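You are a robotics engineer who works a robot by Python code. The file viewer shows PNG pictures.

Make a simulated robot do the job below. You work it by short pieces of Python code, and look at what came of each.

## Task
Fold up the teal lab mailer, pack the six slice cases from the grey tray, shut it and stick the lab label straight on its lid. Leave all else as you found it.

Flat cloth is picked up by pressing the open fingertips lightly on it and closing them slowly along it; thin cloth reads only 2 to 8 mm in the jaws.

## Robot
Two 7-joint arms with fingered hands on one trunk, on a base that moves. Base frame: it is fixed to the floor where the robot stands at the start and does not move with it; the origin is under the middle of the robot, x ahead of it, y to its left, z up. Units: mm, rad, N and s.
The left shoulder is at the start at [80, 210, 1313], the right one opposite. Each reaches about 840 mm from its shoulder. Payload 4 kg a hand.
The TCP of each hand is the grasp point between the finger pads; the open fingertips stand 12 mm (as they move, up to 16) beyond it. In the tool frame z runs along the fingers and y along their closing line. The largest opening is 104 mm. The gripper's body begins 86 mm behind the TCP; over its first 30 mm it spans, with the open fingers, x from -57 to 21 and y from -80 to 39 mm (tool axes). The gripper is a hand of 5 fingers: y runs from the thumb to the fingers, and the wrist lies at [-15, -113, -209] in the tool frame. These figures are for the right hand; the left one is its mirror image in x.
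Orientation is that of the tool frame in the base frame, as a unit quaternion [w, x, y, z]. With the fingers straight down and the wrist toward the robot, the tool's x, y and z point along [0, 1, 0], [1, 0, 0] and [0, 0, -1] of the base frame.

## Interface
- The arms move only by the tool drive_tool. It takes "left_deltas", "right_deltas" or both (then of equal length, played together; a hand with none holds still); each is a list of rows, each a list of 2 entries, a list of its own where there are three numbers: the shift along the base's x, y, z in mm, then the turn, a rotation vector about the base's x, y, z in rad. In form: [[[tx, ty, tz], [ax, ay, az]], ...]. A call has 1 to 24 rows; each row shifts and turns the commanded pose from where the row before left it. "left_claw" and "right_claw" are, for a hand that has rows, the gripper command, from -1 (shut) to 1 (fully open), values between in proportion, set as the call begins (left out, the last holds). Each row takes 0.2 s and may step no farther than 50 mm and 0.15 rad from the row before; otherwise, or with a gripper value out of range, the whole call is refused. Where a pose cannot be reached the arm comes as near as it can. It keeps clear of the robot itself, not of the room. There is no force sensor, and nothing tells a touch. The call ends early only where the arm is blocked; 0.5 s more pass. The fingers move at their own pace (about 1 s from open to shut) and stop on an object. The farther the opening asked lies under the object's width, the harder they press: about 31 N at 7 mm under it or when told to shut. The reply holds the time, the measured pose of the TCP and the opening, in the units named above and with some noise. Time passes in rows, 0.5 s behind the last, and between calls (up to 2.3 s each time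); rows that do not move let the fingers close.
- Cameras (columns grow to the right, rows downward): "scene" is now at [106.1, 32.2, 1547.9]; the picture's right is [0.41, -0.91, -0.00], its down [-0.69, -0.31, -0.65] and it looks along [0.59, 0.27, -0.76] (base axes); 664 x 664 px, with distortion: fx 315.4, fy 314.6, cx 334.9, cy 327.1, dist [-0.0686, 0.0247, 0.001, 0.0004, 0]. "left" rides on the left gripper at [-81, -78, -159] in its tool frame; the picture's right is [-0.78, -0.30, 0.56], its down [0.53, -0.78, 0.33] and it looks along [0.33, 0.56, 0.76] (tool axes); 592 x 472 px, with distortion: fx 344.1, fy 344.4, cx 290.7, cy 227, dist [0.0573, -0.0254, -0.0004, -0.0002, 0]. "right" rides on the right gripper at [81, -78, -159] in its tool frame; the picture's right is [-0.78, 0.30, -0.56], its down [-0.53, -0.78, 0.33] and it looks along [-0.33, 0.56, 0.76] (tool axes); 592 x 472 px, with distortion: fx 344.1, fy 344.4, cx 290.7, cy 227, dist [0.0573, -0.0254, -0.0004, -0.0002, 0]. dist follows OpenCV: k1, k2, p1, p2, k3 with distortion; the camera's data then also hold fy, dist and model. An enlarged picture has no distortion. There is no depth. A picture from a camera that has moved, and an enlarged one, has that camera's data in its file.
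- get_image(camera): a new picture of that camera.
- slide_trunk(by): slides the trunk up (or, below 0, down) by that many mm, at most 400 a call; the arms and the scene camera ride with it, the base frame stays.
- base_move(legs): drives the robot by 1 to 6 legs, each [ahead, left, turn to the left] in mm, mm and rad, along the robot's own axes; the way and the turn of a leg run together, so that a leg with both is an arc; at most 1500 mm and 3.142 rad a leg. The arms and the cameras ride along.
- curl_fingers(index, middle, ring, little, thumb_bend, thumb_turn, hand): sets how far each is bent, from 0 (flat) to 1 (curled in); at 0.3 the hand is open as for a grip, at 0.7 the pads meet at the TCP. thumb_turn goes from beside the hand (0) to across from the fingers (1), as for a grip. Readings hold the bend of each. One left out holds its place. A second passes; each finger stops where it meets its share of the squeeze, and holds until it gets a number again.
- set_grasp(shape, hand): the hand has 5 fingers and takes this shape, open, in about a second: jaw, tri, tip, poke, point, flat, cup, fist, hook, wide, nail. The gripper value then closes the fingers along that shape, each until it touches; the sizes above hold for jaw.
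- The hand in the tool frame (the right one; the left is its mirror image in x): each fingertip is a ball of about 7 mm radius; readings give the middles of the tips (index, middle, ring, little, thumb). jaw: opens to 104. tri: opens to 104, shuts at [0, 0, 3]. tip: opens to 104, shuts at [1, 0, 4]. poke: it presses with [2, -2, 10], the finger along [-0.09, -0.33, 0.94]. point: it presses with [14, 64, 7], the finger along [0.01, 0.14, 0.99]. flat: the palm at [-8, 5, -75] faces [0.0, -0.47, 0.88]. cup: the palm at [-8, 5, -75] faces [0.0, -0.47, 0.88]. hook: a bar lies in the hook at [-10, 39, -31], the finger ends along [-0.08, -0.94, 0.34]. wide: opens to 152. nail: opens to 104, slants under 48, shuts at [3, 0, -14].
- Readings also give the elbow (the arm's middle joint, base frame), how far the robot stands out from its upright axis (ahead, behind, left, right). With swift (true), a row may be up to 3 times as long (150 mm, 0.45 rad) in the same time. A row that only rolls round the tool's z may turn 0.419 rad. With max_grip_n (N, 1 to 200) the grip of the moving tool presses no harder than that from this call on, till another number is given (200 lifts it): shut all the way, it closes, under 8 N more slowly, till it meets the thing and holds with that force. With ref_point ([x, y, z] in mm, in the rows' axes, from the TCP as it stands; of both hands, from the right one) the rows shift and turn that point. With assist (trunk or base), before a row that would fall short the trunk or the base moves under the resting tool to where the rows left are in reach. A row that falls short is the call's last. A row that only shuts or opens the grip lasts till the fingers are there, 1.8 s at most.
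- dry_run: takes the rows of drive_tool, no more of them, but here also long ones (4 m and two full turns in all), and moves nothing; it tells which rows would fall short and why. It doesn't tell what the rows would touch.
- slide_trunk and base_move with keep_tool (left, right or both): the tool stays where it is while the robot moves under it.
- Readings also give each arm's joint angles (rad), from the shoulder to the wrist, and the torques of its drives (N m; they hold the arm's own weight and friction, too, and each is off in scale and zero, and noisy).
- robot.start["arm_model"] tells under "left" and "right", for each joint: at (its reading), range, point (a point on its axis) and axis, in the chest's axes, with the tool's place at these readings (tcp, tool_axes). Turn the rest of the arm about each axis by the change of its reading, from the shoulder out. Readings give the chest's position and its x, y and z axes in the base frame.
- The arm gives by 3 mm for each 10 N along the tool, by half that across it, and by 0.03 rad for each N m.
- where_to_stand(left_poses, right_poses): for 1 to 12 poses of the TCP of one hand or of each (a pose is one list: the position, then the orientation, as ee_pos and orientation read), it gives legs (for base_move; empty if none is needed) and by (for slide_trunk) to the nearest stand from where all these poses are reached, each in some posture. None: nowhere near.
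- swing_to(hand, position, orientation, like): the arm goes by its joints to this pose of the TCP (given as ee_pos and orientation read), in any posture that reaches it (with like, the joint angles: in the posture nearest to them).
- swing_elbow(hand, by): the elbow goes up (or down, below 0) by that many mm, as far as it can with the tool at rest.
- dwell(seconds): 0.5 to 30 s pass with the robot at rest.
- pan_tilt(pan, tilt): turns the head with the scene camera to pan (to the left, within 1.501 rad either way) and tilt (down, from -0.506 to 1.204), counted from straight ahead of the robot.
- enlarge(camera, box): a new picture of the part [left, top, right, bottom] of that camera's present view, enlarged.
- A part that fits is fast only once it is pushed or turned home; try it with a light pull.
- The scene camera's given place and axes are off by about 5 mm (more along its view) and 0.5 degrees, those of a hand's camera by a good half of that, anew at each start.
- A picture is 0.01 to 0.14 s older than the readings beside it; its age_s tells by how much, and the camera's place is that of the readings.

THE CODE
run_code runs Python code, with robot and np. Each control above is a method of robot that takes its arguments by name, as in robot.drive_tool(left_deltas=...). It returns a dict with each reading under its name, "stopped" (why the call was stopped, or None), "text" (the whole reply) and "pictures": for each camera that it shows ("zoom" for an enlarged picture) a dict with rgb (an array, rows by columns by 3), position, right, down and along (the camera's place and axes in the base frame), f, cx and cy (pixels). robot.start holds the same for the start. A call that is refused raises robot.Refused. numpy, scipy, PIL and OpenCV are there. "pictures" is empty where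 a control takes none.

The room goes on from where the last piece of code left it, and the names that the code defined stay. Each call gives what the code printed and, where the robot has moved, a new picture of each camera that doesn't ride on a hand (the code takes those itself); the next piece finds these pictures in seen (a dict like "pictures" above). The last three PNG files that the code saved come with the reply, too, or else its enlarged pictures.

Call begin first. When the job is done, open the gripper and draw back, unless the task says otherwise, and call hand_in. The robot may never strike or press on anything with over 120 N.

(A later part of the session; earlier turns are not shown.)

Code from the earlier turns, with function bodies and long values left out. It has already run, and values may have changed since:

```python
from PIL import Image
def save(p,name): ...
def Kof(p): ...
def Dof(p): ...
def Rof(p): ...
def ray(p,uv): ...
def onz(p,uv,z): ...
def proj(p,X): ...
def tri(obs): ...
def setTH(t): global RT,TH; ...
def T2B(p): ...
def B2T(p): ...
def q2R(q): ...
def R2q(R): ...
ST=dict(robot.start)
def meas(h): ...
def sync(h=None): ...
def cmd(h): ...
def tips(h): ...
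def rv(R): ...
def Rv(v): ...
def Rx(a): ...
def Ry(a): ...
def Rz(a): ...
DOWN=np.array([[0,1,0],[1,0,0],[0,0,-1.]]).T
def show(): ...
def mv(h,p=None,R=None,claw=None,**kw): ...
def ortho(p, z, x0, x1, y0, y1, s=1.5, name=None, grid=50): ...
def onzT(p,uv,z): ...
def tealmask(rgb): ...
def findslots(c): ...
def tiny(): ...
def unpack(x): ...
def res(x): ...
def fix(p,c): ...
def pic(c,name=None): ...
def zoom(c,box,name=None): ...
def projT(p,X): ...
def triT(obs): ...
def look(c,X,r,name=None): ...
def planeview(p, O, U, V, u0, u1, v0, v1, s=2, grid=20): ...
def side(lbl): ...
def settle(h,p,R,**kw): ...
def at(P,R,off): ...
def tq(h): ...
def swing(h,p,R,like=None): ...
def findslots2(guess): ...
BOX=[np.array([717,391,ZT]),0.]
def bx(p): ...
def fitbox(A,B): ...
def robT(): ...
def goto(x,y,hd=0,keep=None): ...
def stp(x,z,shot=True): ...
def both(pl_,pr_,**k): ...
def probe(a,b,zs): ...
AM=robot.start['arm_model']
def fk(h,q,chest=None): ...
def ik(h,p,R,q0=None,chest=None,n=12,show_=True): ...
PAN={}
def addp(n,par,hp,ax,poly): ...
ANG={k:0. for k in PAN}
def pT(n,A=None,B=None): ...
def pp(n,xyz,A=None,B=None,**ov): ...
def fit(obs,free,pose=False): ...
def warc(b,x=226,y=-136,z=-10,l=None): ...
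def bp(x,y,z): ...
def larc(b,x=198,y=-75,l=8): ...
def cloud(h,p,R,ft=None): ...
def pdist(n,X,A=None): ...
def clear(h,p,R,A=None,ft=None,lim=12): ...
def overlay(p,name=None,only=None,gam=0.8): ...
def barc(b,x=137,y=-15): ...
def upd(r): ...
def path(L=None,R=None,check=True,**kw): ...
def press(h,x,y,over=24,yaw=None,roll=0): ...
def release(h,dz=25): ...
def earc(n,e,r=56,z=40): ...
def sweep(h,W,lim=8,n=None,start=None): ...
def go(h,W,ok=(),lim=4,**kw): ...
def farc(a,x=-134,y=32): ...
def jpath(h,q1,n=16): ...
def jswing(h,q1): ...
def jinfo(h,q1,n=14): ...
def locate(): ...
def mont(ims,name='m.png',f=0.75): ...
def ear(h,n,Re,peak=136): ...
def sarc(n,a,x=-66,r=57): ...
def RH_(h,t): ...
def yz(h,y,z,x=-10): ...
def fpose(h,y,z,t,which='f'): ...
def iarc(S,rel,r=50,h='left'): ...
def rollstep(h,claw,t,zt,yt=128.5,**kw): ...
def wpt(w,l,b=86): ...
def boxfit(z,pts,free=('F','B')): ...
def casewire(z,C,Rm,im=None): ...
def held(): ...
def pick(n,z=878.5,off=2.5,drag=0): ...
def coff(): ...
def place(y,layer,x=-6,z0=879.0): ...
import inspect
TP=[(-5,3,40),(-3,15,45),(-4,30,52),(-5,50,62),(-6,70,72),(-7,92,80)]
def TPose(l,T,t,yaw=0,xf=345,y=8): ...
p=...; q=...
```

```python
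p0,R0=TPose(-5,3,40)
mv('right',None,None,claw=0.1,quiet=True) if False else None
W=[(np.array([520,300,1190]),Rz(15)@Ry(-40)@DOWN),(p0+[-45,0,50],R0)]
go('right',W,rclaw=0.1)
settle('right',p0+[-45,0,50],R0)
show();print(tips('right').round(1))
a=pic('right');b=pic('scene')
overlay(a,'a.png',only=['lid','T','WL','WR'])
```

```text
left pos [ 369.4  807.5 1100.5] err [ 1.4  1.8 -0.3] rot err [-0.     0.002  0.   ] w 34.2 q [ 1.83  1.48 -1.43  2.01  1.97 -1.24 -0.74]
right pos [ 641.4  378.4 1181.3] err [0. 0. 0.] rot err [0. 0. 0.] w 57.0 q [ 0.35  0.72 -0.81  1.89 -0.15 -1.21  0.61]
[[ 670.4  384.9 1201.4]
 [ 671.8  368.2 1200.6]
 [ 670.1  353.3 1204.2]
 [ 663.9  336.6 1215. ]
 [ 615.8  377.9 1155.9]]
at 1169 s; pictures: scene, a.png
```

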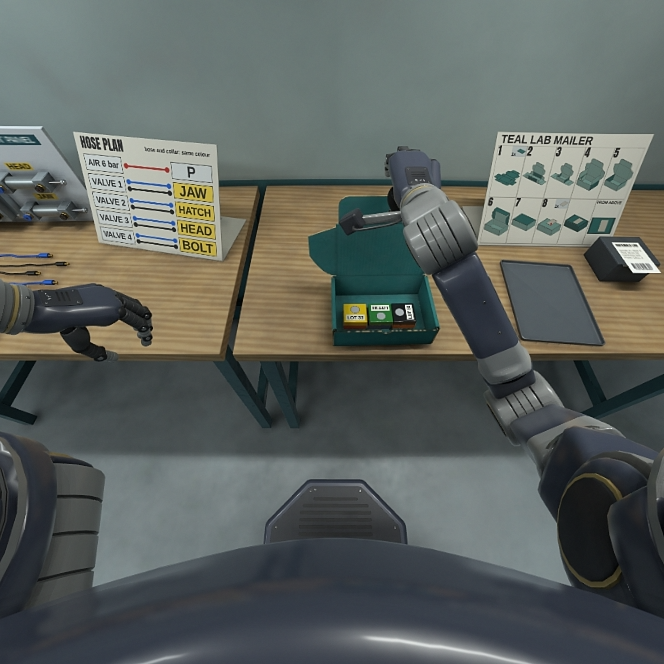

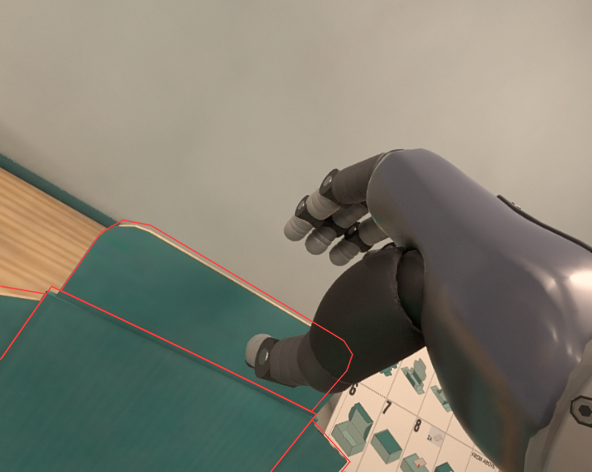

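```python
go('left',[(np.array([540,680,1120.]),Rz(-70)@Ry(-30)@DOWN)])
pg=p0+[0,0,-3]
go('right',[(p0+[-8,0,12],R0),(pg,R0)],step=15)
show();print(tips('right').round(1))
a=pic('left');b=pic('right')
mont([overlay(a,None,only=['lid','T','WL','WR']),overlay(b,None,only=['lid','T','WL','WR'])])
```

```text
left pos [ 542.5  679.1 1122.6] err [ 2.5 -0.9  2.6] rot err [ 0.002 -0.     0.001] w 34.2 q [ 1.18  1.2  -1.3   1.48  2.17 -1.16 -1.12]
right pos [ 686.4  378.7 1128.4] err [ 0.1 -0.8 -0.2] rot err [ 0.004  0.001 -0.001] w 57.0 q [ 0.34  0.68 -0.83  1.69 -0.22 -0.99  0.68]
[[ 715.5  384.9 1148.5]
 [ 716.7  368.2 1147.6]
 [ 714.9  353.3 1151.1]
 [ 708.6  336.5 1161.7]
 [ 660.8  378.5 1103.1]]
at 1174 s; pictures: scene, m.png
```

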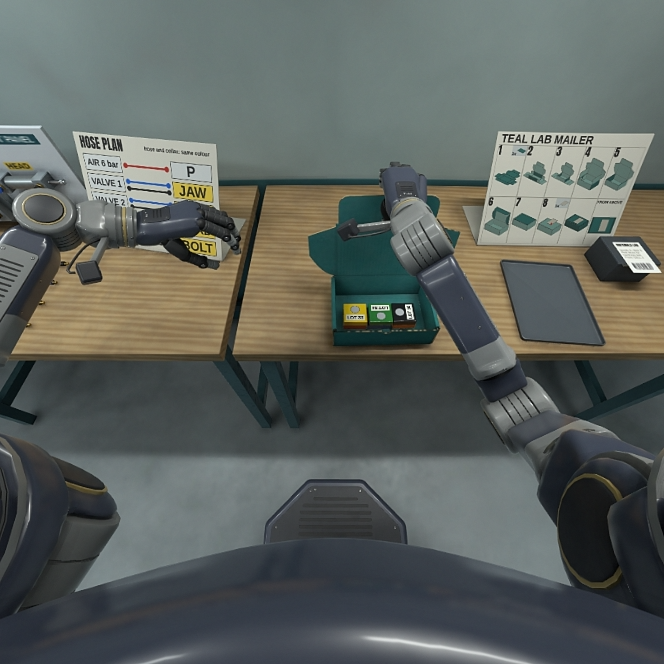

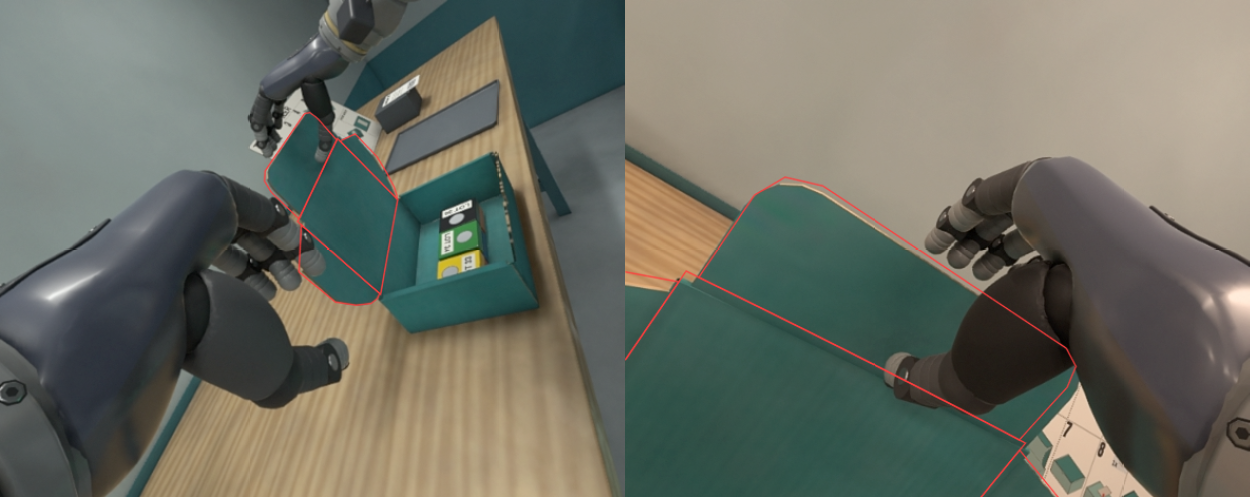

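```python
mv('right',pg,R0,claw=-0.5,quiet=True)
mv('right',pg,R0,claw=-1,quiet=True)
print(tips('right').round(1),ST['right_gripper_width'] if 'right_gripper_width' in ST else '')
show()
path(R=[TPose(-3,15,45,xf=343),TPose(-4,30,52,xf=343),TPose(-5,50,62,xf=343)],step=5,quiet=True)
show();print(tips('right').round(1))
ANG.update(lid=-5,T=50)
a=pic('left');b=pic('right')
mont([overlay(a,None,only=['lid','T','WL','WR','F','SL']),overlay(b,None,only=['lid','T','WL','WR'])])
```

```text
[[ 696.4  387.9 1132.2]
 [ 693.9  369.8 1128. ]
 [ 693.5  352.4 1134.4]
 [ 694.2  338.  1150.3]
 [ 675.2  381.1 1117. ]] 5.9
left pos [ 542.4  679.1 1122.7] err [ 2.4 -0.9  2.7] rot err [ 0.002 -0.     0.001] w 34.2 q [ 1.18  1.2  -1.3   1.48  2.17 -1.16 -1.12]
right pos [ 685.4  381.2 1128.6] err [-0.8  1.6  0. ] rot err [ 0.005  0.004 -0.003] w 5.9 q [ 0.34  0.68 -0.83  1.69 -0.22 -1.    0.68]
left pos [ 542.1  679.3 1122.5] err [ 2.1 -0.7  2.5] rot err [ 0.002 -0.     0.001] w 34.2 q [ 1.18  1.19 -1.3   1.48  2.17 -1.16 -1.12]
right pos [ 650.3  379.1 1118. ] err [-0.4  0.2  1.1] rot err [0.002 0.007 0.003] w 0.0 q [ 0.41  0.26 -0.83  1.74 -1.01 -0.47  1.1 ]
[[ 655.5  385.2 1121. ]
 [ 655.4  365.1 1120.3]
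 [ 653.7  351.2 1124.7]
 [ 645.4  337.2 1135.2]
 [ 647.8  378.6 1110. ]]
at 1179 s; pictures: scene, m.png
```

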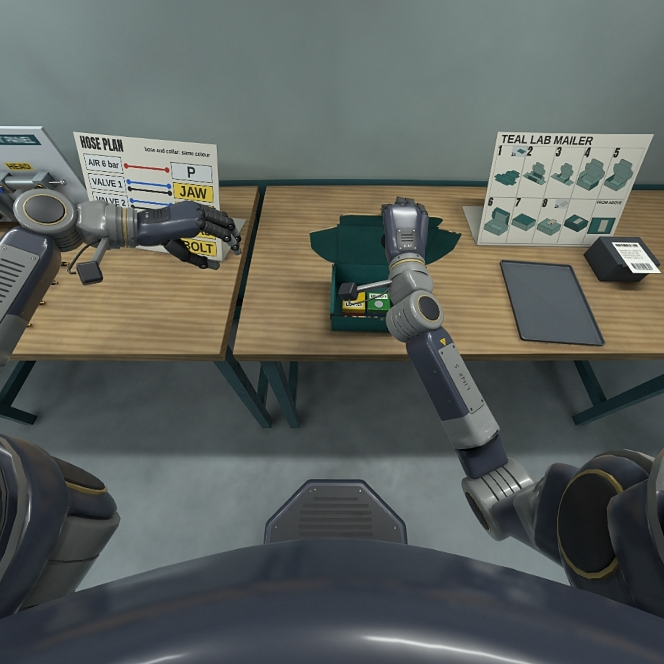

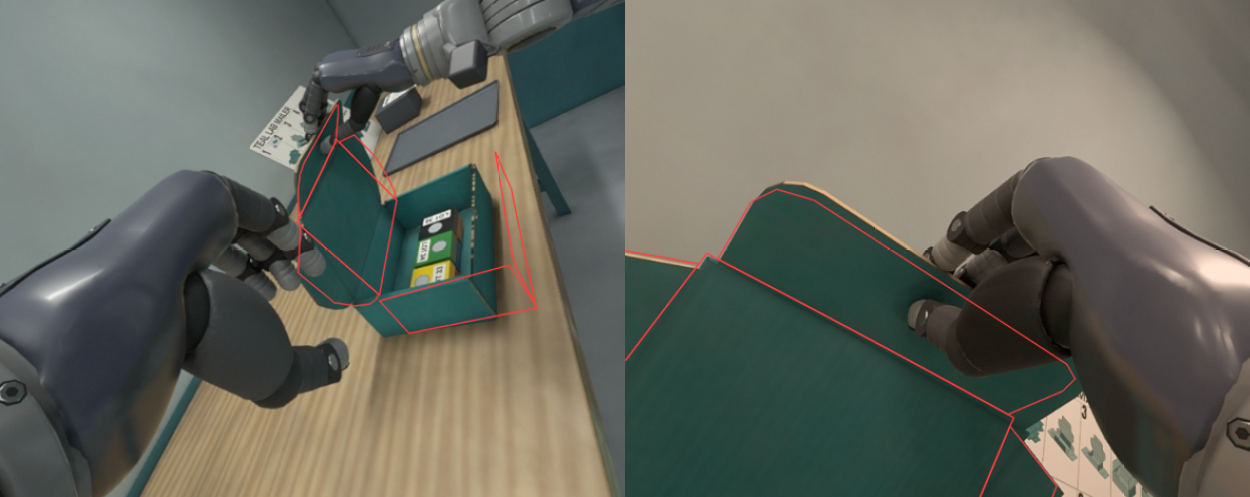

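```python
za=zoom('left',[240,70,520,340],'za.png')
zs=zoom('scene',[295,185,475,365],'zs.png')
```

```text
at 1179 s; pictures: za.png, zs.png
```

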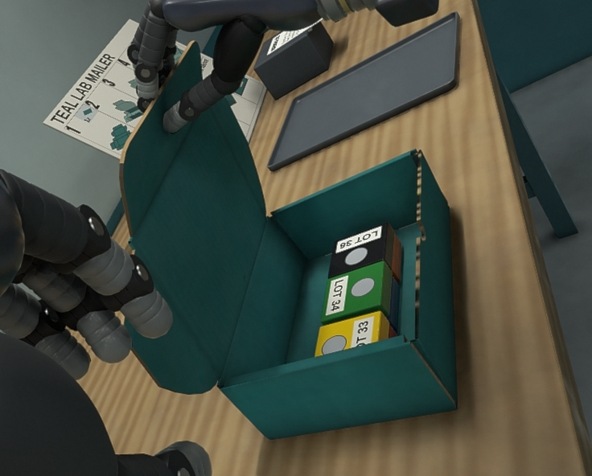

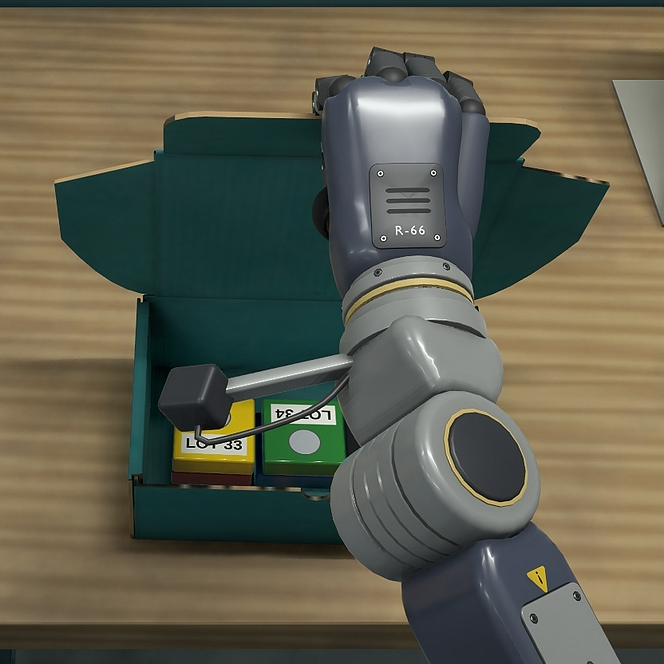

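```python
obs=[(zs,'lid',2,(155,151)),(zs,'lid',1,(530,158)),(zs,'WL',5,(55,181)),(zs,'WR',5,(609,183)),(zs,'B',2,(142,297)),(zs,'F',2,(133,482)),(zs,'F',3,(134,538)),
(zs,'T',5,(168,118)),(zs,'T',2,(541,123)),
(za,'F',1,(418,152)),(za,'F',2,(413,336)),(za,'F',3,(456,407)),(za,'B',2,(220,383)),(za,'B',1,(270,215)),(za,'B',3,(269,437)),
(b,'lid',2,(78,243))]
fit(obs[:-1],['lid','T','WL','WR'],pose=True)
mont([overlay(a,None,only=['lid','T','WL','WR','F','SL']),overlay(b,None,only=['lid','T','WL','WR'])])
```

```text
{'lid': np.float64(12.6), 'T': np.float64(23.9), 'WL': np.float64(1.2), 'WR': np.float64(-7.0)} [620.2 371.7 863.8] -2.2 res [-0.4 -0.1 -3.6  0.9 -1.  -0.1  1.4 -0.4  0.8 -0.7  0.4  2.1  0.7 -0.7  3.6 -0.9 -1.8  0.9  1.6 -2.9  1.9  2.1 -1.6 -1.3 -1.8  2.3 -2.2 -0.3  0.3 -1.4]
at 1179 s; pictures: m.png
```

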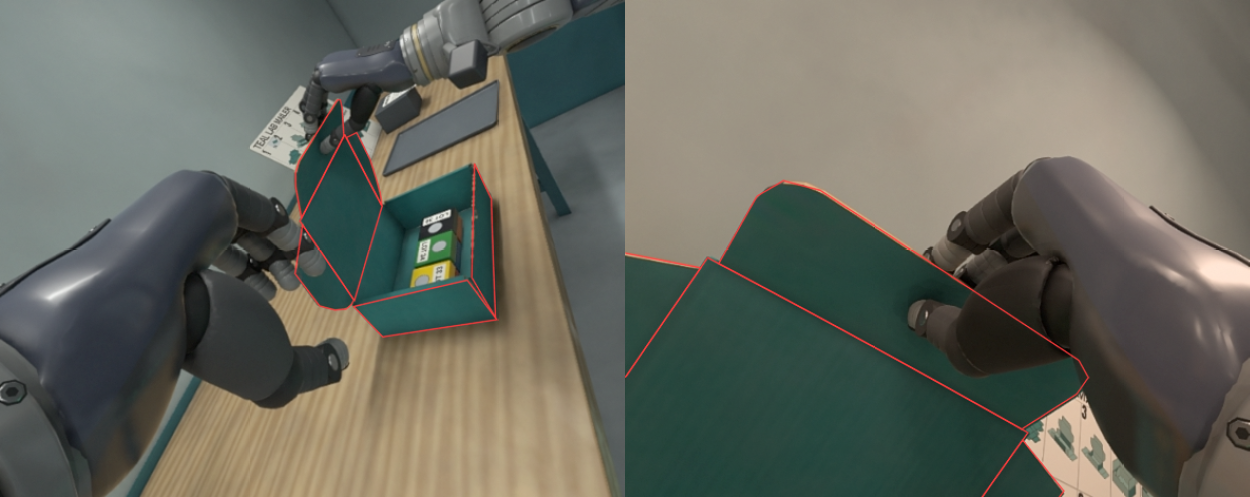

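```python
RL=Rz(-75)@Ry(-22)@DOWN
pc=bp(-14,64,899)
def minsep():
    A_,ra,_=cloud('left',*cmd('left'));B_,rb,_=cloud('right',*cmd('right'))
    return (np.linalg.norm(A_[:,None]-B_[None],axis=2)-ra[:,None]-rb[None]).min()
def sep(pl,Rl,pr,Rr):
    A_,ra,na=cloud('left',pl,Rl);B_,rb,nb=cloud('right',pr,Rr)
    D=np.linalg.norm(A_[:,None]-B_[None],axis=2)-ra[:,None]-rb[None];i,j=np.unravel_index(D.argmin(),D.shape)
    return round(D.min()),na[i],nb[j]
mv('left',np.array([540,660,1060.]),RL,claw=-1,quiet=True)
ft=np.array(ST['left_fingertips']);print(ft)
low=(ft@RL.T)[:,2].min()-7;print(low)
pL=pc-[0,0,low]
for a_ in [(12,24,62),(-5,50,62),(-6,70,72),(-7,92,80)]:
    print(sep(pL,RL,*TPose(*a_)),sep(pL+[0,0,60],RL,*TPose(*a_)))
print(sweep('left',[(pL+[-15,90,65],RL),(pL+[0,0,55],RL),(pL,RL)],lim=20))
ik('left',pL,RL,n=1)
```

```text
[[ -5.9   7.4   5.9]
 [ 11.3  10.2   4. ]
 [ 26.5  10.9   0.8]
 [ 43.3  13.2 -13.3]
 [  0.3 -13.4   3.3]]
-15.07943507184362
(77, 'cam', 'cam') (42, 'cam', 'cam')
(72, 'cam', 'cam') (39, 'cam', 'cam')
(44, 'cam', 'cam') (35, 'cam', 'cam')
(34, 'cam', 'cam') (26, 'm', 't')
{'lid:l': 19, 'lid:palm': 20, 'SL:t': -2, 'ML:t': -6, 'IL:t': -6, 'FL:t': -2}
left cost 0.05 err 0.0 [ 0.25  0.8  -0.93  0.92  1.56 -0.93 -1.24] elbow [ 310.  758. 1075.]
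at 1180 s; pictures: scene
```

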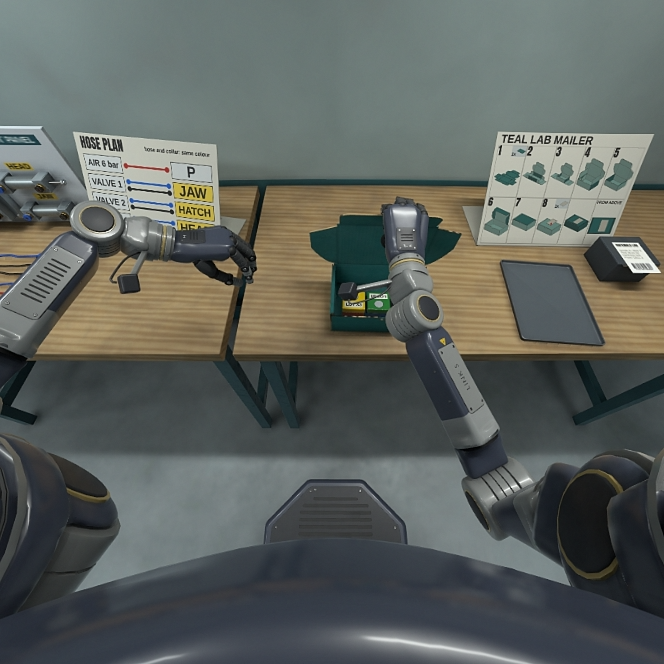

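```python
for yaw in(-75,-90,-100):
  for t in(5,12):
    RL=Rz(yaw)@Ry(-t)@DOWN
    low=(ft@RL.T)[:,2].min()-7
    pL=bp(-14,50,899)-[0,0,low]
    print(yaw,t,sep(pL,RL,*TPose(-7,92,80)),sep(pL,RL,*TPose(-7,92,70,yaw=8,y=-5)),sep(pL+[0,0,45],RL,*TPose(12,24,62)),clear('left',pL,RL,lim=20))
    ik('left',pL,RL,n=1)
```

```text
-75 5 (-7, 'cam', 'cam') (21, 'cam', 'cam') (0, 'cam', 'cam') {'ML:t': 17, 'IL:t': 17}
left cost 0.04 err 0.0 [ 0.13  0.98 -1.1   0.87  1.38 -0.96 -0.88] elbow [ 353.  740. 1118.]
-75 12 (1, 'cam', 'cam') (38, 'cam', 'cam') (13, 'cam', 'cam') {'FL:t': 17, 'SL:t': 17, 'ML:t': 12, 'IL:t': 12}
left cost 0.03 err 0.0 [ 0.16  0.89 -0.98  0.9   1.39 -0.95 -1.01] elbow [ 333.  744. 1094.]
-90 5 (17, 'cam', 'cam') (51, 'cam', 'cam') (31, 'cam', 'cam') {'ML:t': 15, 'IL:t': 15}
left cost 0.21 err 0.0 [ 0.05  1.12 -1.26  0.62  1.78 -1.06 -1.27] elbow [ 380.  724. 1158.]
-90 12 (28, 'cam', 'cam') (63, 'm', 't') (46, 'cam', 'cam') {'FL:t': 17, 'SL:t': 16, 'ML:t': 10, 'IL:t': 10}
left cost 0.17 err 0.0 [ 0.08  1.06 -1.14  0.62  1.8  -1.08 -1.39] elbow [ 369.  730. 1138.]
-100 5 (35, 'cam', 'cam') (60, 'r', 't') (49, 'm', 't') {'lid:palm': 18, 'lid:wrist': 15, 'T:wrist': 17, 'WL:palm': 18, 'WL:wrist': 4, 'ML:t': 15, 'IL:t': 15}
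left cost 0.83 err 0.1 [-0.06  1.19 -1.29  0.39  1.93 -1.2  -1.54] elbow [ 390.  694. 1176.]
-100 12 (44, 'm', 't') (62, 'r', 't') (49, 'm', 't') {'lid:palm': 19, 'FL:t': 19, 'WL:palm': 18, 'WL:wrist': 0, 'SL:t': 16, 'ML:t': 11, 'IL:t': 11}
left cost 0.87 err 0.1 [-0.05  1.16 -1.21  0.34  2.   -1.24 -1.65] elbow [ 386.  697. 1166.]
at 1180 s; pictures: none, as the robot has not moved
```

```python
RL=Rz(-85)@Ry(-12)@DOWN
low=(ft@RL.T)[:,2].min()-7
pL=bp(-12,48,899)-[0,0,low]
go('left',[(pL+[-25,110,65],RL),(pL+[-10,0,50],RL),(pL+[0,0,6],RL)],step=25)
settle('left',pL+[0,0,6],RL)
print(tips('left').round(1),tq('left'))
mv('left',pL+[0,0,-8],RL,step=5,quiet=True)
print(tips('left').round(1),tq('left'));show()
Rt,tt=pT('T',None,None);G=meas('right')[0]+meas('right')[1]@[0,0,3];print('G in tuck',(G-tt)@Rt)
a=pic('left');b=pic('right')
mont([overlay(a,None,only=['lid','T','WL','WR','F','SL']),overlay(b,None,only=['lid','T','WL','WR'])])
```

```text
[[603.4 413.6 914.9]
 [617.4 417.2 916.2]
 [636.4 417.8 919.4]
 [652.5 420.3 932.5]
 [608.6 418.9 919. ]] [-0.67 14.03  4.73  2.61  0.85  0.19  0.11]
[[603.8 414.2 902.5]
 [617.7 417.9 903.8]
 [636.7 418.6 907.2]
 [652.6 421.3 920.5]
 [608.9 419.5 906.6]] [-0.34 11.75  3.18  1.73  0.2   0.28  0.03]
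left pos [609.8 420.3 906.1] err [-0.2  0.2  2.1] rot err [-0.002 -0.005  0.003] w 0.0 q [ 0.16  1.1  -1.43  0.72  2.   -0.89 -1.31]
right pos [ 650.9  377.2 1116.4] err [ 0.2 -1.7 -0.5] rot err [0.002 0.009 0.001] w 0.0 q [ 0.41  0.26 -0.83  1.74 -1.02 -0.47  1.11]
G in tuck [337.535   6.795  -1.147]
at 1186 s; pictures: scene, m.png
```

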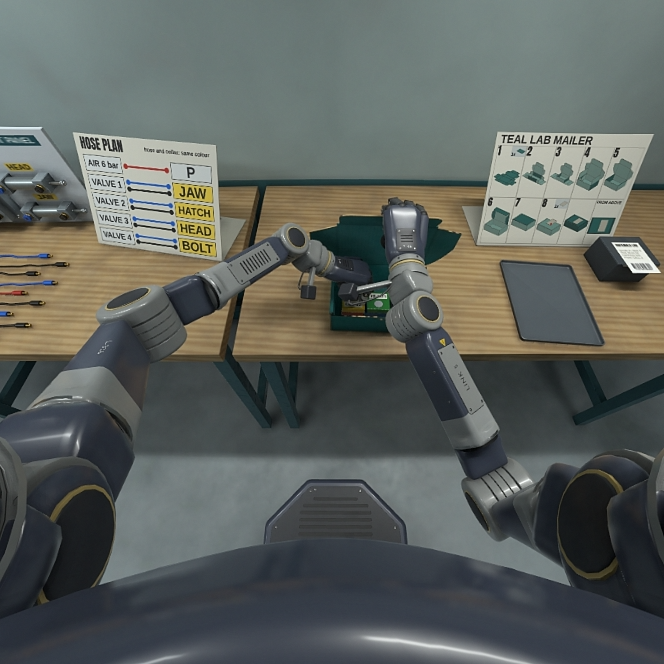

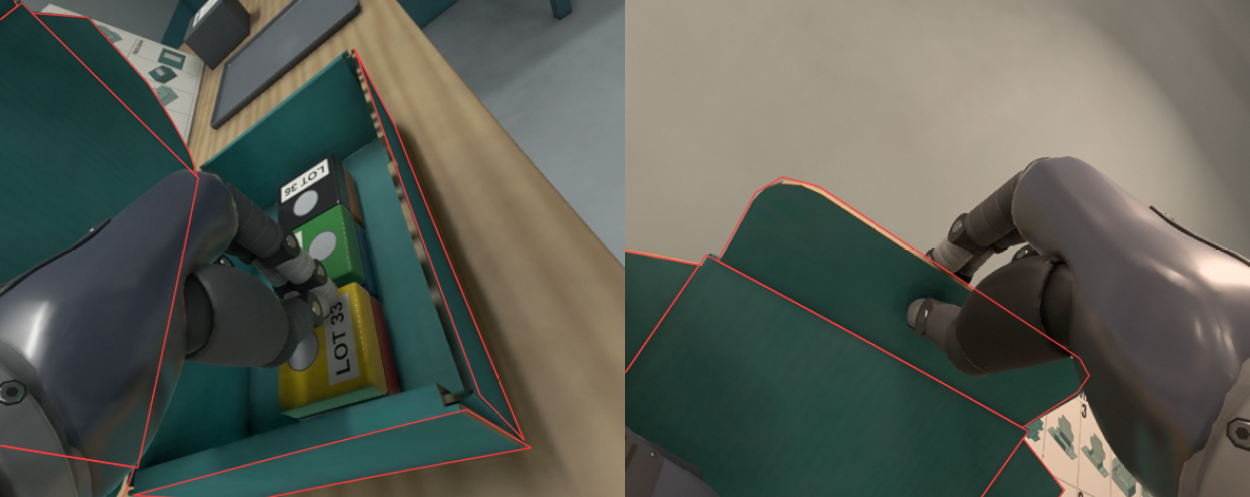

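```python
mv('left',pL+[0,0,-12],RL,step=5,quiet=True)
def TP2(l,T,t,xf=338,y=6.8):
    R=Rz(0.9)@Ry(-t)@DOWN
    return at(pp('T',[xf,y,-1],lid=l,T=T),R,[0,0,3]),R
W=[TP2(12,24,60),TP2(5,30,58),TP2(-2,42,60),TP2(-4,60,66)]
for w in W:print(w[0].round(),sep(*cmd('left'),*w))
path(R=W,step=5,quiet=True);show()
ANG.update(lid=-4,T=60)
a=pic('left');b=pic('right')
mont([overlay(a,None,only=['lid','T','WL','WR','F','SL']),overlay(b,None,only=['lid','T','WL','WR'])])
```

```text
[ 652.  377. 1117.] (74, 'cam', 'cam')
[ 671.  376. 1120.] (74, 'cam', 'cam')
[ 686.  376. 1117.] (65, 'cam', 'cam')
[ 683.  376. 1108.] (46, 'cam', 'cam')
left pos [609.8 420.3 905.8] err [-0.2  0.2  5.8] rot err [-0.009 -0.01   0.006] w 0.0 q [ 0.16  1.1  -1.42  0.72  2.   -0.89 -1.32]
right pos [ 680.6  376.2 1112.2] err [-2.5  0.3  3.9] rot err [0.    0.    0.006] w 0.0 q [ 0.33  0.32 -0.73  1.58 -1.36 -0.39  1.48]
at 1189 s; pictures: scene, m.png
```

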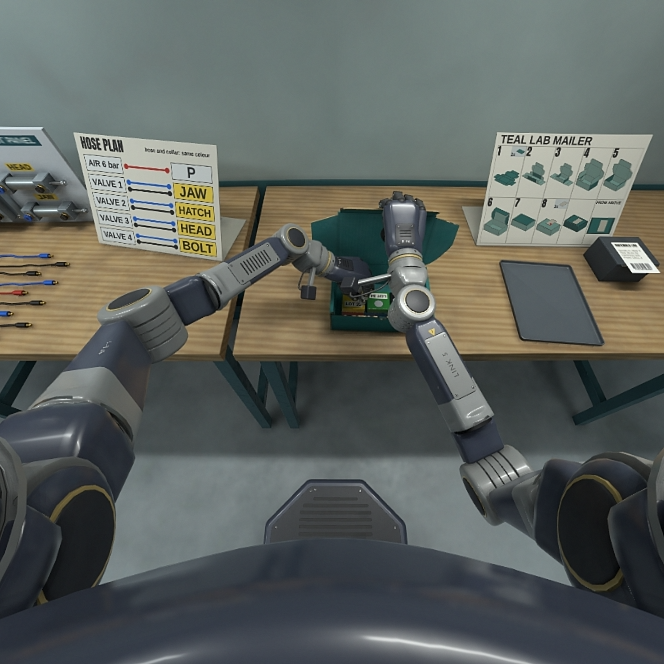

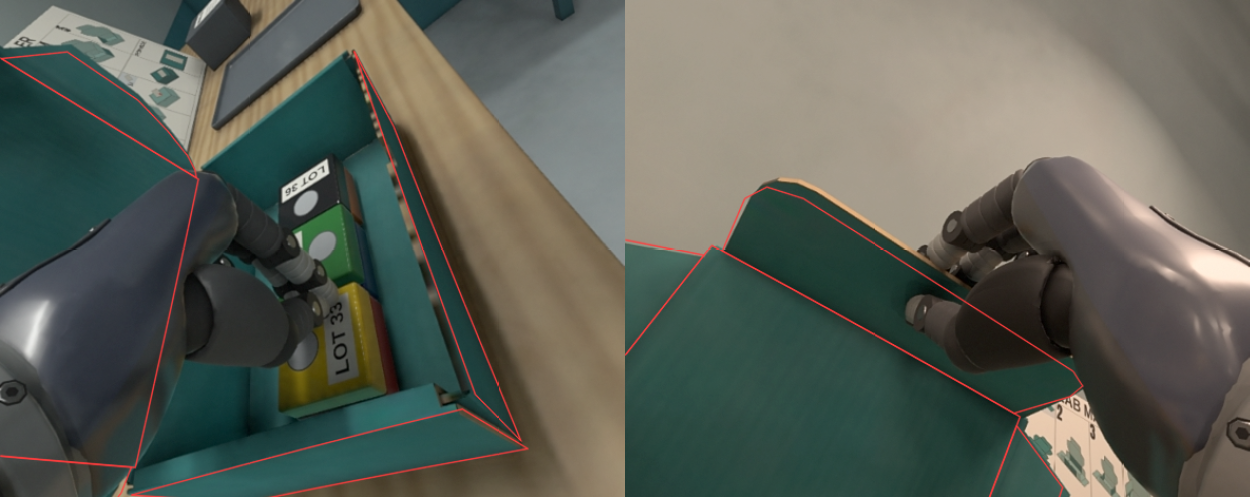

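```python
W=[TP2(-5,75,72,xf=337),TP2(-6,93,78,xf=337)]
for w in W:print(w[0].round(),sep(*cmd('left'),*w))
path(R=W,step=5,quiet=True);show()
ANG.update(lid=-5,T=88)
a=pic('left');b=pic('right')
mont([overlay(a,None,only=['lid','T','WL','WR','F','SL']),overlay(b,None,only=['lid','T','WL','WR'])])
print(tips('right').round(1))
```

```text
[ 681.  376. 1099.] (32, 'cam', 'cam')
[ 681.  376. 1087.] (25, 'cam', 'cam')
left pos [609.8 420.2 905.8] err [-0.2  0.1  5.8] rot err [-0.009 -0.01   0.006] w 0.0 q [ 0.16  1.1  -1.42  0.72  2.   -0.89 -1.32]
right pos [ 679.9  375.  1091.9] err [-0.7 -1.   5.2] rot err [-0.008 -0.003 -0.008] w 0.0 q [ 0.45  0.34 -0.94  1.37 -2.13 -0.62  2.29]
[[ 684.1  383.5 1095.5]
 [ 684.   363.4 1096.5]
 [ 681.8  346.8 1096.9]
 [ 669.7  332.  1104. ]
 [ 680.8  376.2 1084.4]]
at 1191 s; pictures: scene, m.png
```

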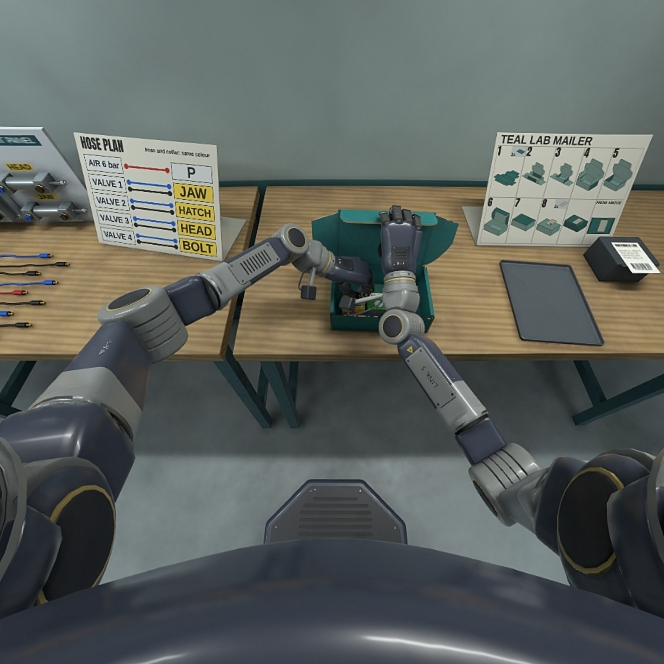

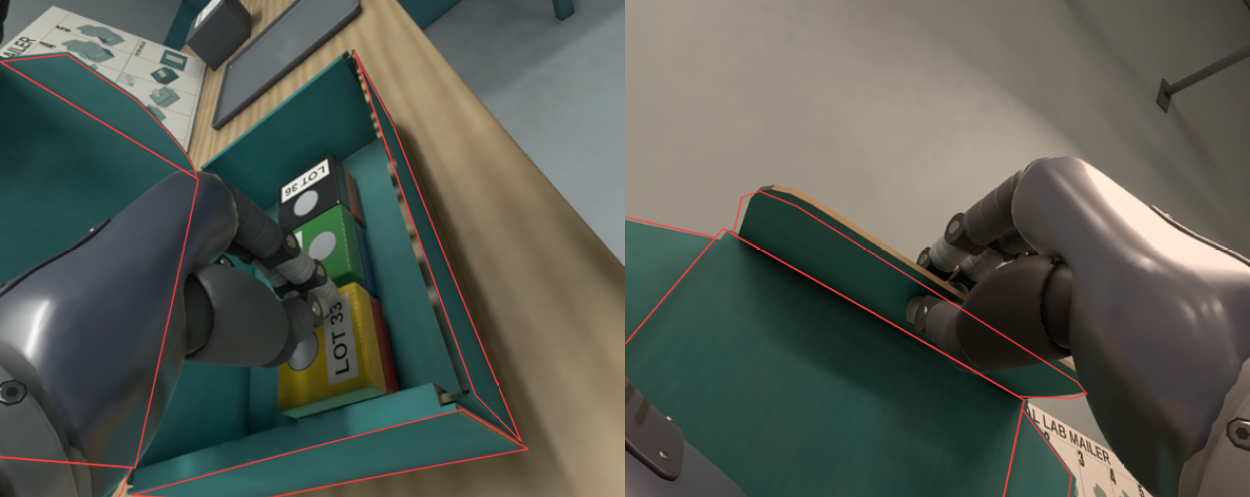

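```python
W=[TP2(-6,104,82,xf=337)]
for w in W:print(w[0].round(),sep(*cmd('left'),*w))
path(R=W,step=4,quiet=True);show()
b=pic('right');ANG.update(lid=-5,T=92);i1=overlay(b,None,only=['lid','T','WL','WR'])
path(R=[TP2(-6,85,76,xf=337),TP2(-6,66,68,xf=337)],step=6,quiet=True)
p_,R_=cmd('right')
mv('right',p_,R_,claw=-0.3,quiet=True)
mv('right',p_-R_[:,2]*75+[0,0,0],R_,step=15,quiet=True)
ANG.update(lid=-5,T=63)
b=pic('right');show()
mont([i1,overlay(b,None,only=['lid','T','WL','WR'])])
```

```text
[ 680.  376. 1079.] (28, 'cam', 'cam')
left pos [609.7 420.3 905.9] err [-0.3  0.2  5.9] rot err [-0.009 -0.01   0.006] w 0.0 q [ 0.16  1.1  -1.42  0.72  2.   -0.89 -1.31]
right pos [ 678.6  374.8 1085.1] err [-1.8 -1.3  6.3] rot err [-0.008 -0.01  -0.   ] w 0.0 q [ 0.45  0.36 -0.97  1.27 -2.26 -0.74  2.44]
left pos [610.  420.1 905.8] err [-0.1 -0.   5.8] rot err [-0.009 -0.008  0.005] w 0.0 q [ 0.16  1.1  -1.42  0.72  2.   -0.89 -1.31]
right pos [ 618.8  374.8 1133.1] err [0.9 0.1 0.3] rot err [ 0.004  0.001 -0.001] w 37.3 q [ 0.3   0.1  -0.65  1.82 -1.36 -0.35  1.33]
at 1197 s; pictures: scene, m.png
```

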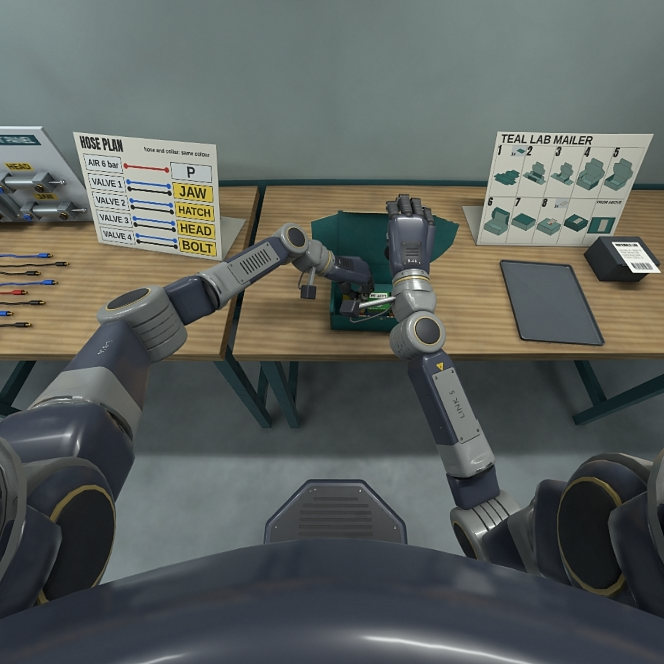

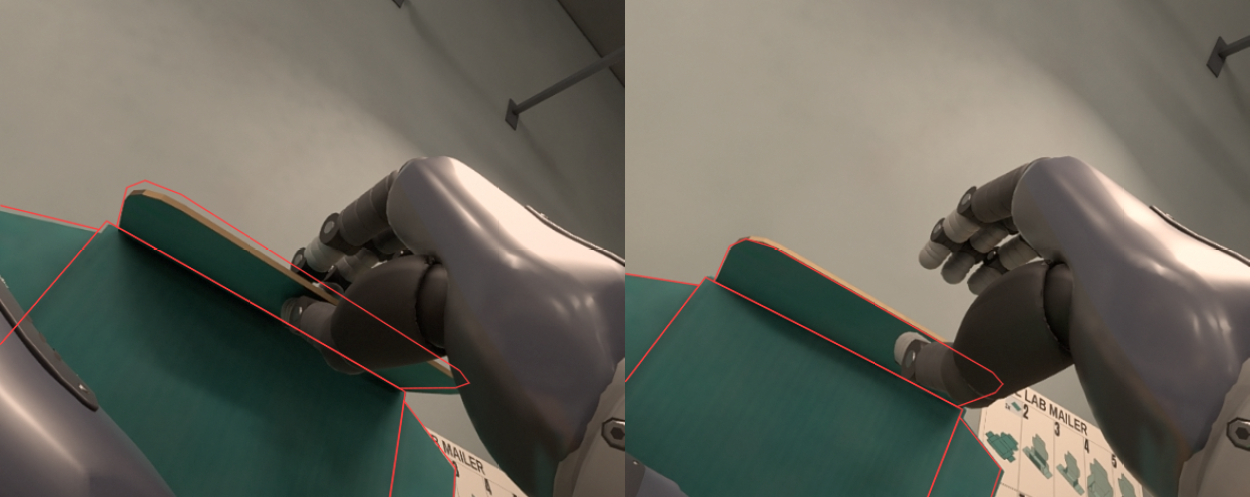

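```python
go('right',[(np.array([590,250,1120.]),Rz(20)@Ry(-50)@DOWN),(np.array([600,170,1050.]),Rz(40)@Ry(-50)@DOWN)])
upd(robot.set_grasp(shape='point',hand='right'));sync('right')
zs=zoom('scene',[295,185,475,365],'zs.png')
b=pic('right')
print(np.array(ST['right_fingertips']))
def wingpose(h,Wd,psi,lid=-5,tilt=50,xf=248,s=12):
    sg=1 if h=='right' else -1;n_='WR' if h=='right' else 'WL'
    A=dict(ANG,lid=lid);A[n_]=Wd
    ps=np.radians(sg*psi+BOX[1]);u=np.array([np.cos(ps),np.sin(ps),0]);n=sg*np.array([-np.sin(ps),np.cos(ps),0])
    R=Rz(sg*psi+BOX[1])@Ry(-tilt)@DOWN
    E=pp(n_,[xf,-sg*169.5,0],A);d=(pp(n_,[xf,-sg*168.5,0],A)-E);nin=pp(n_,[xf,-sg*169.5,1],A)-E
    tip=E-9.5*n+s*u if Wd+psi<90 else E+s*d-8.5*nin
    p=at(tip,R,ST[h+'_fingertips'][0]);m=n if Wd+psi<90 else nin
    for k in range(4):
        X,r,nm=cloud(h,p,R);dd=pdist(n_,X,A)-r;i=dd.argmin();p=p+m*dd[i]
    return p,R,A,nm[i]
SCH=[(-7,45),(10,40),(25,32),(45,22),(65,16),(85,16),(105,24),(124,32)]
q=None
for Wd,psi in SCH:
    p,R,A,c=wingpose('right',Wd,psi)
    print(Wd,psi,c,(p+R@ST['right_fingertips'][0]).round(),clear('right',p,R,A,lim=15),sep(*cmd('left'),p,R));q=ik('right',p,R,q0=q,n=1)
mont([overlay(zs,None),overlay(b,None)])
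```

```text
[[ 12.6  63.1  -0.2]
 [-10.1  -8.3 -51.7]
 [-25.2 -10.6 -56.9]
 [-38.1 -11.6 -61. ]
 [ 18.1  33.  -26.4]]
-7 45 i [ 730.  200. 1032.] {'WR:i': 0} (212, 'r', 'i')
right cost 0.31 err 0.0 [ 0.53  0.9   0.11  0.41  1.49 -1.33 -1.83] elbow [ 303.  158. 1090.]
10 40 i [ 712.  200. 1034.] {'WR:i': 0} (206, 'r', 'i')
right cost 0.13 err 0.0 [ 0.57  0.7   0.01  0.75  1.55 -1.23 -1.68] elbow [ 261.  174. 1050.]
25 32 i [ 697.  204. 1036.] {'WR:i': 0} (199, 'r', 'i')
right cost 0.08 err 0.0 [ 0.53  0.5   0.05  1.05  1.5  -1.09 -1.56] elbow [ 221.  207. 1020.]
45 22 i [ 679.  214. 1039.] {'WR:i': 0} (184, 'm', 't')
right cost 0.05 err 0.0 [ 0.69  0.3  -0.26  1.34  1.51 -0.8  -1.43] elbow [ 161.  222. 1000.]
65 16 i [ 667.  231. 1040.] {'WR:i': 0} (164, 'm', 't')
right cost 0.06 err 0.0 [ 1.    0.2  -0.7   1.5   1.47 -0.56 -1.33] elbow [124. 226. 995.]
85 16 i [ 661.  249. 1039.] {'WR:i': 0} (146, 'm', 't')
right cost 0.10 err 0.0 [ 1.12  0.17 -0.86  1.54  1.45 -0.52 -1.31] elbow [114. 230. 994.]
105 24 i [ 660.  267. 1040.] {'WR:i': 0} (133, 'm', 'i')
right cost 0.06 err 0.0 [ 0.92  0.22 -0.62  1.47  1.52 -0.69 -1.39] elbow [131. 224. 996.]
124 32 i [ 665.  282. 1039.] {'WR:i': 0} (121, 'r', 'i')
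right cost 0.05 err 0.0 [ 0.68  0.29 -0.35  1.36  1.55 -0.87 -1.45] elbow [ 160.  222. 1000.]
at 1202 s; pictures: scene, zs.png, m.png
```

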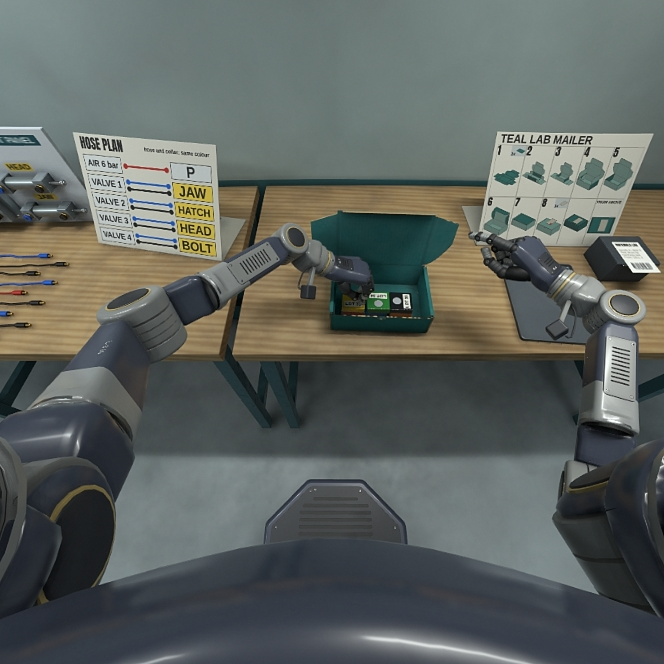

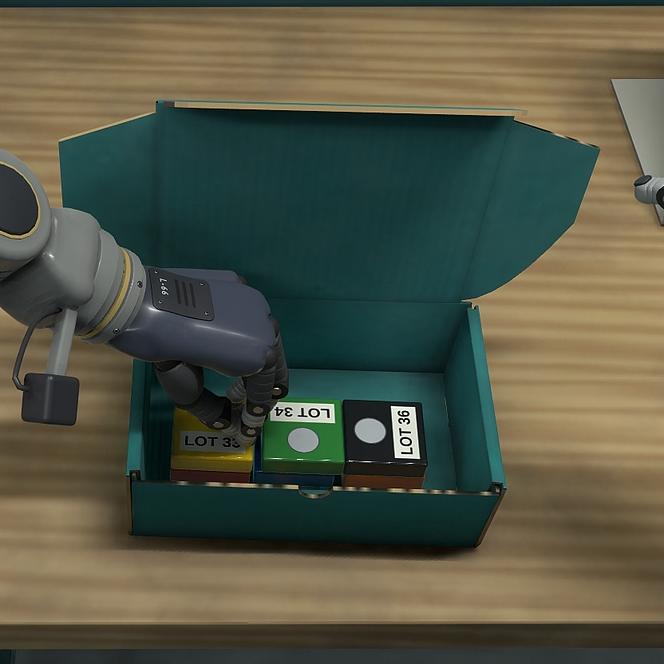

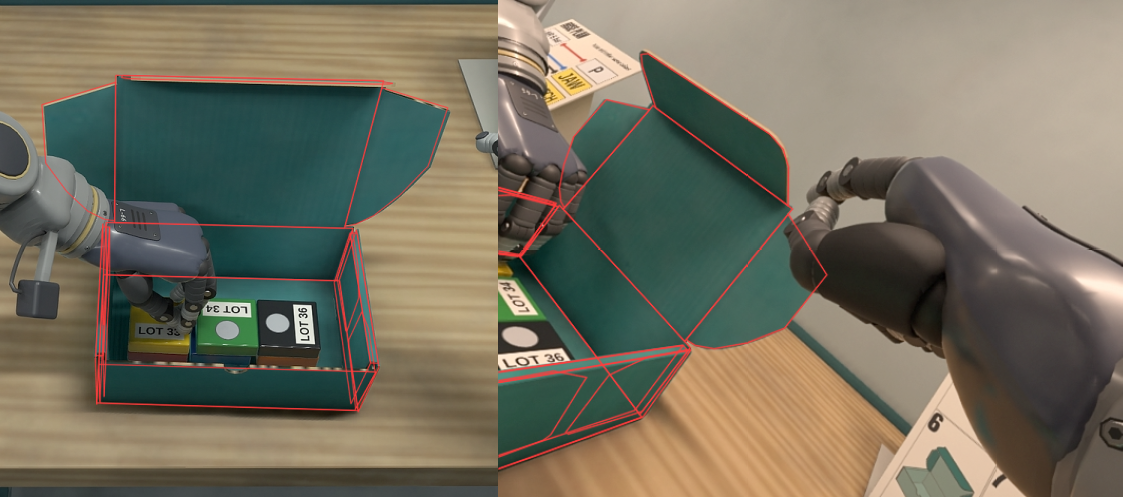

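```python
mv('left',pL+[0,0,-14],RL,step=5,quiet=True)
SCH=[(-7,42),(10,38),(25,32),(45,22),(65,16),(85,16),(105,24),(124,32)]
WP=[wingpose('right',*s_)[:2] for s_ in SCH]
p,R=WP[0]
go('right',[(p+[-10,-35,0],R),(p+[3,-8,0],R)],lim=2)
path(R=WP[:4],step=6,quiet=True);show()
ANG.update(WR=45)
zs=zoom('scene',[295,185,475,365]);b=pic('right');a=pic('left')
mont([overlay(zs,None,only=['lid','T','WR','F']),overlay(b,None,only=['lid','T','WR','F'])])
```

```text
left pos [610.1 418.9 905.9] err [ 0.1 -1.3  7.9] rot err [-0.008 -0.006  0.007] w 0.0 q [ 0.16  1.1  -1.42  0.72  2.01 -0.9  -1.32]
right pos [647.2 185.3 992. ] err [ 1.  -1.9  1.5] rot err [ 0.008  0.003 -0.007] w 96.2 q [ 1.13  0.4  -0.89  1.35  1.74 -0.62 -1.43]
at 1208 s; pictures: scene, m.png
```

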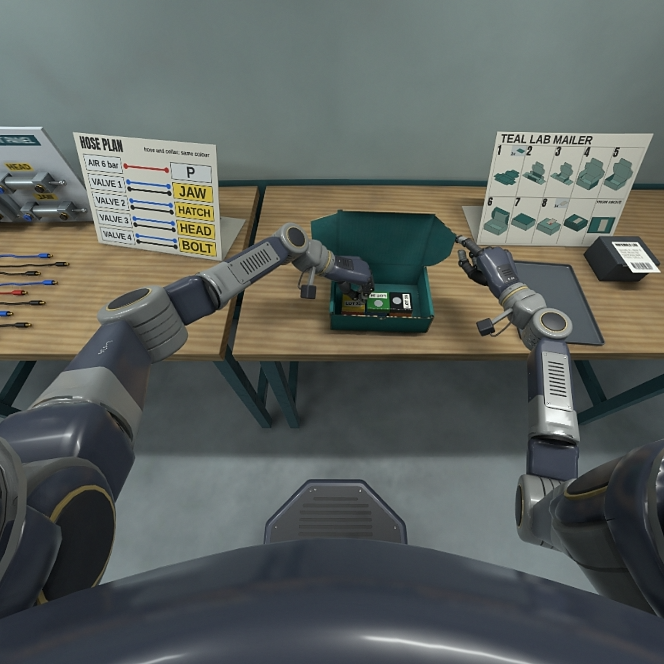

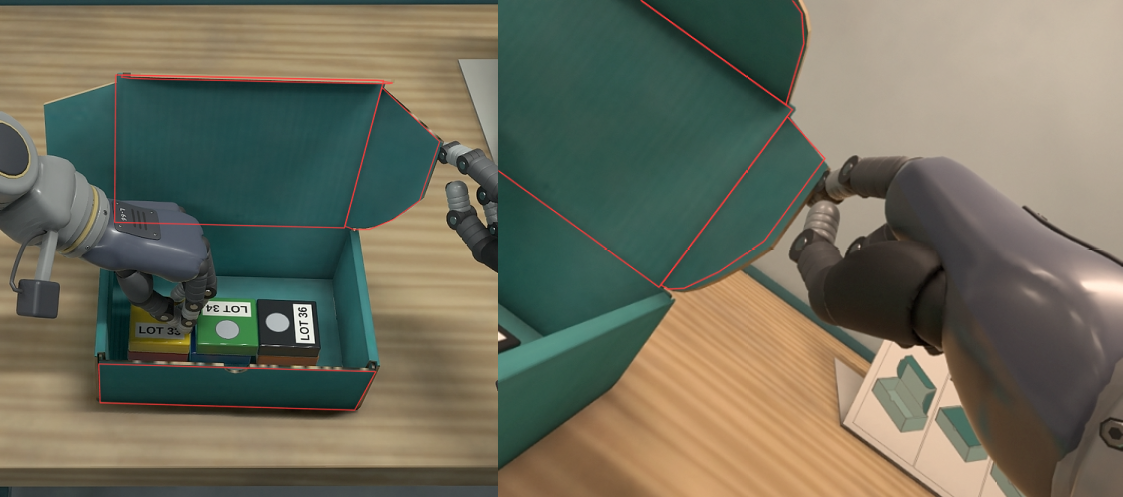

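```python
path(R=WP[4:7],step=6,quiet=True);show()
ANG.update(WR=100)
zs=zoom('scene',[295,185,475,365]);b=pic('right');a=pic('left')
mont([overlay(zs,None,only=['lid','T','WR','F']),overlay(b,None,only=['lid','T','WR','F'])])
```

```text
left pos [610.  419.  905.9] err [ 0.  -1.1  7.9] rot err [-0.009 -0.008  0.005] w 0.0 q [ 0.16  1.1  -1.42  0.71  2.01 -0.9  -1.32]
right pos [628.8 236.6 993.8] err [ 0.4 -1.4  2.4] rot err [ 0.004 -0.001 -0.002] w 0.0 q [ 1.16  0.28 -0.94  1.48  1.61 -0.62 -1.38]
at 1211 s; pictures: scene, m.png
```

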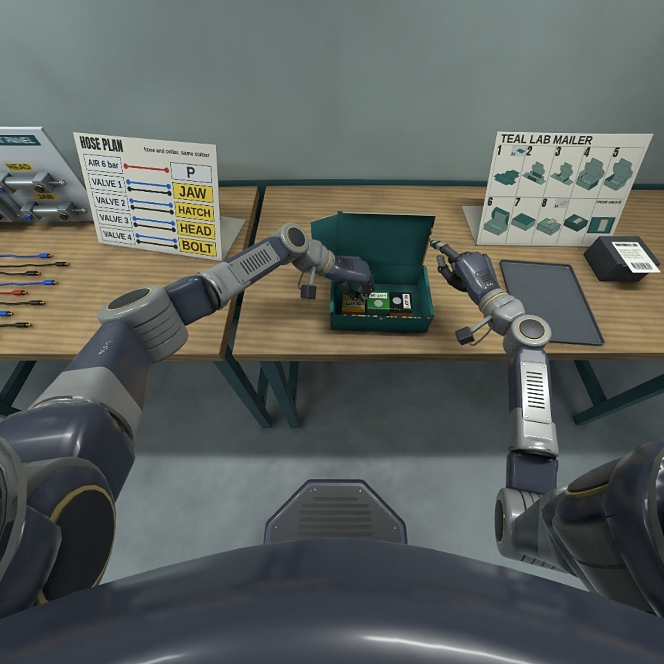

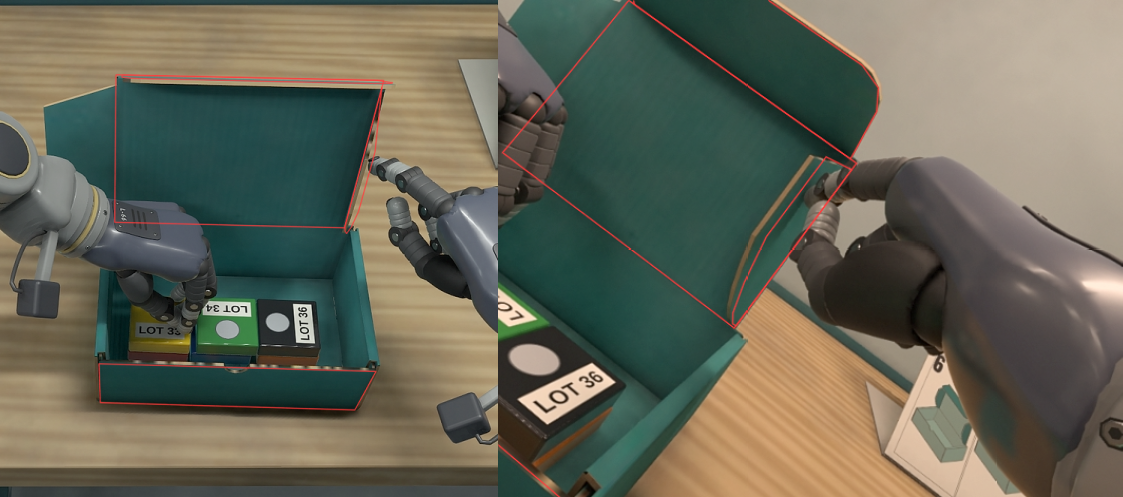

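```python
w117=wingpose('right',117,29)[:2]
path(R=[w117],step=5,quiet=True)
ANG.update(WR=119);b=pic('right');i1=overlay(b,None,only=['lid','T','WR','F'])
p,R=wingpose('right',70,24)[:2]
path(R=[WP[6],(p,R),(p+[-30,-25,0],R)],step=8,quiet=True);show()
ANG.update(WR=81)
b=pic('right');a=pic('left')
mont([i1,overlay(b,None,only=['lid','T','WR','F'])])
Image.fromarray(overlay(a,None,only=['lid','T','WR','F'])).save('a.png')
```

```text
left pos [610.  418.9 905.9] err [-0.  -1.2  7.9] rot err [-0.009 -0.008  0.005] w 0.0 q [ 0.16  1.1  -1.42  0.71  2.01 -0.9  -1.32]
right pos [605.4 183.5 990.4] err [ 1.2 -1.1 -0.9] rot err [ 0.004 -0.002  0.004] w 96.2 q [ 1.29  0.29 -0.89  1.45  1.67 -0.8  -1.44]
at 1214 s; pictures: scene, m.png, a.png
```

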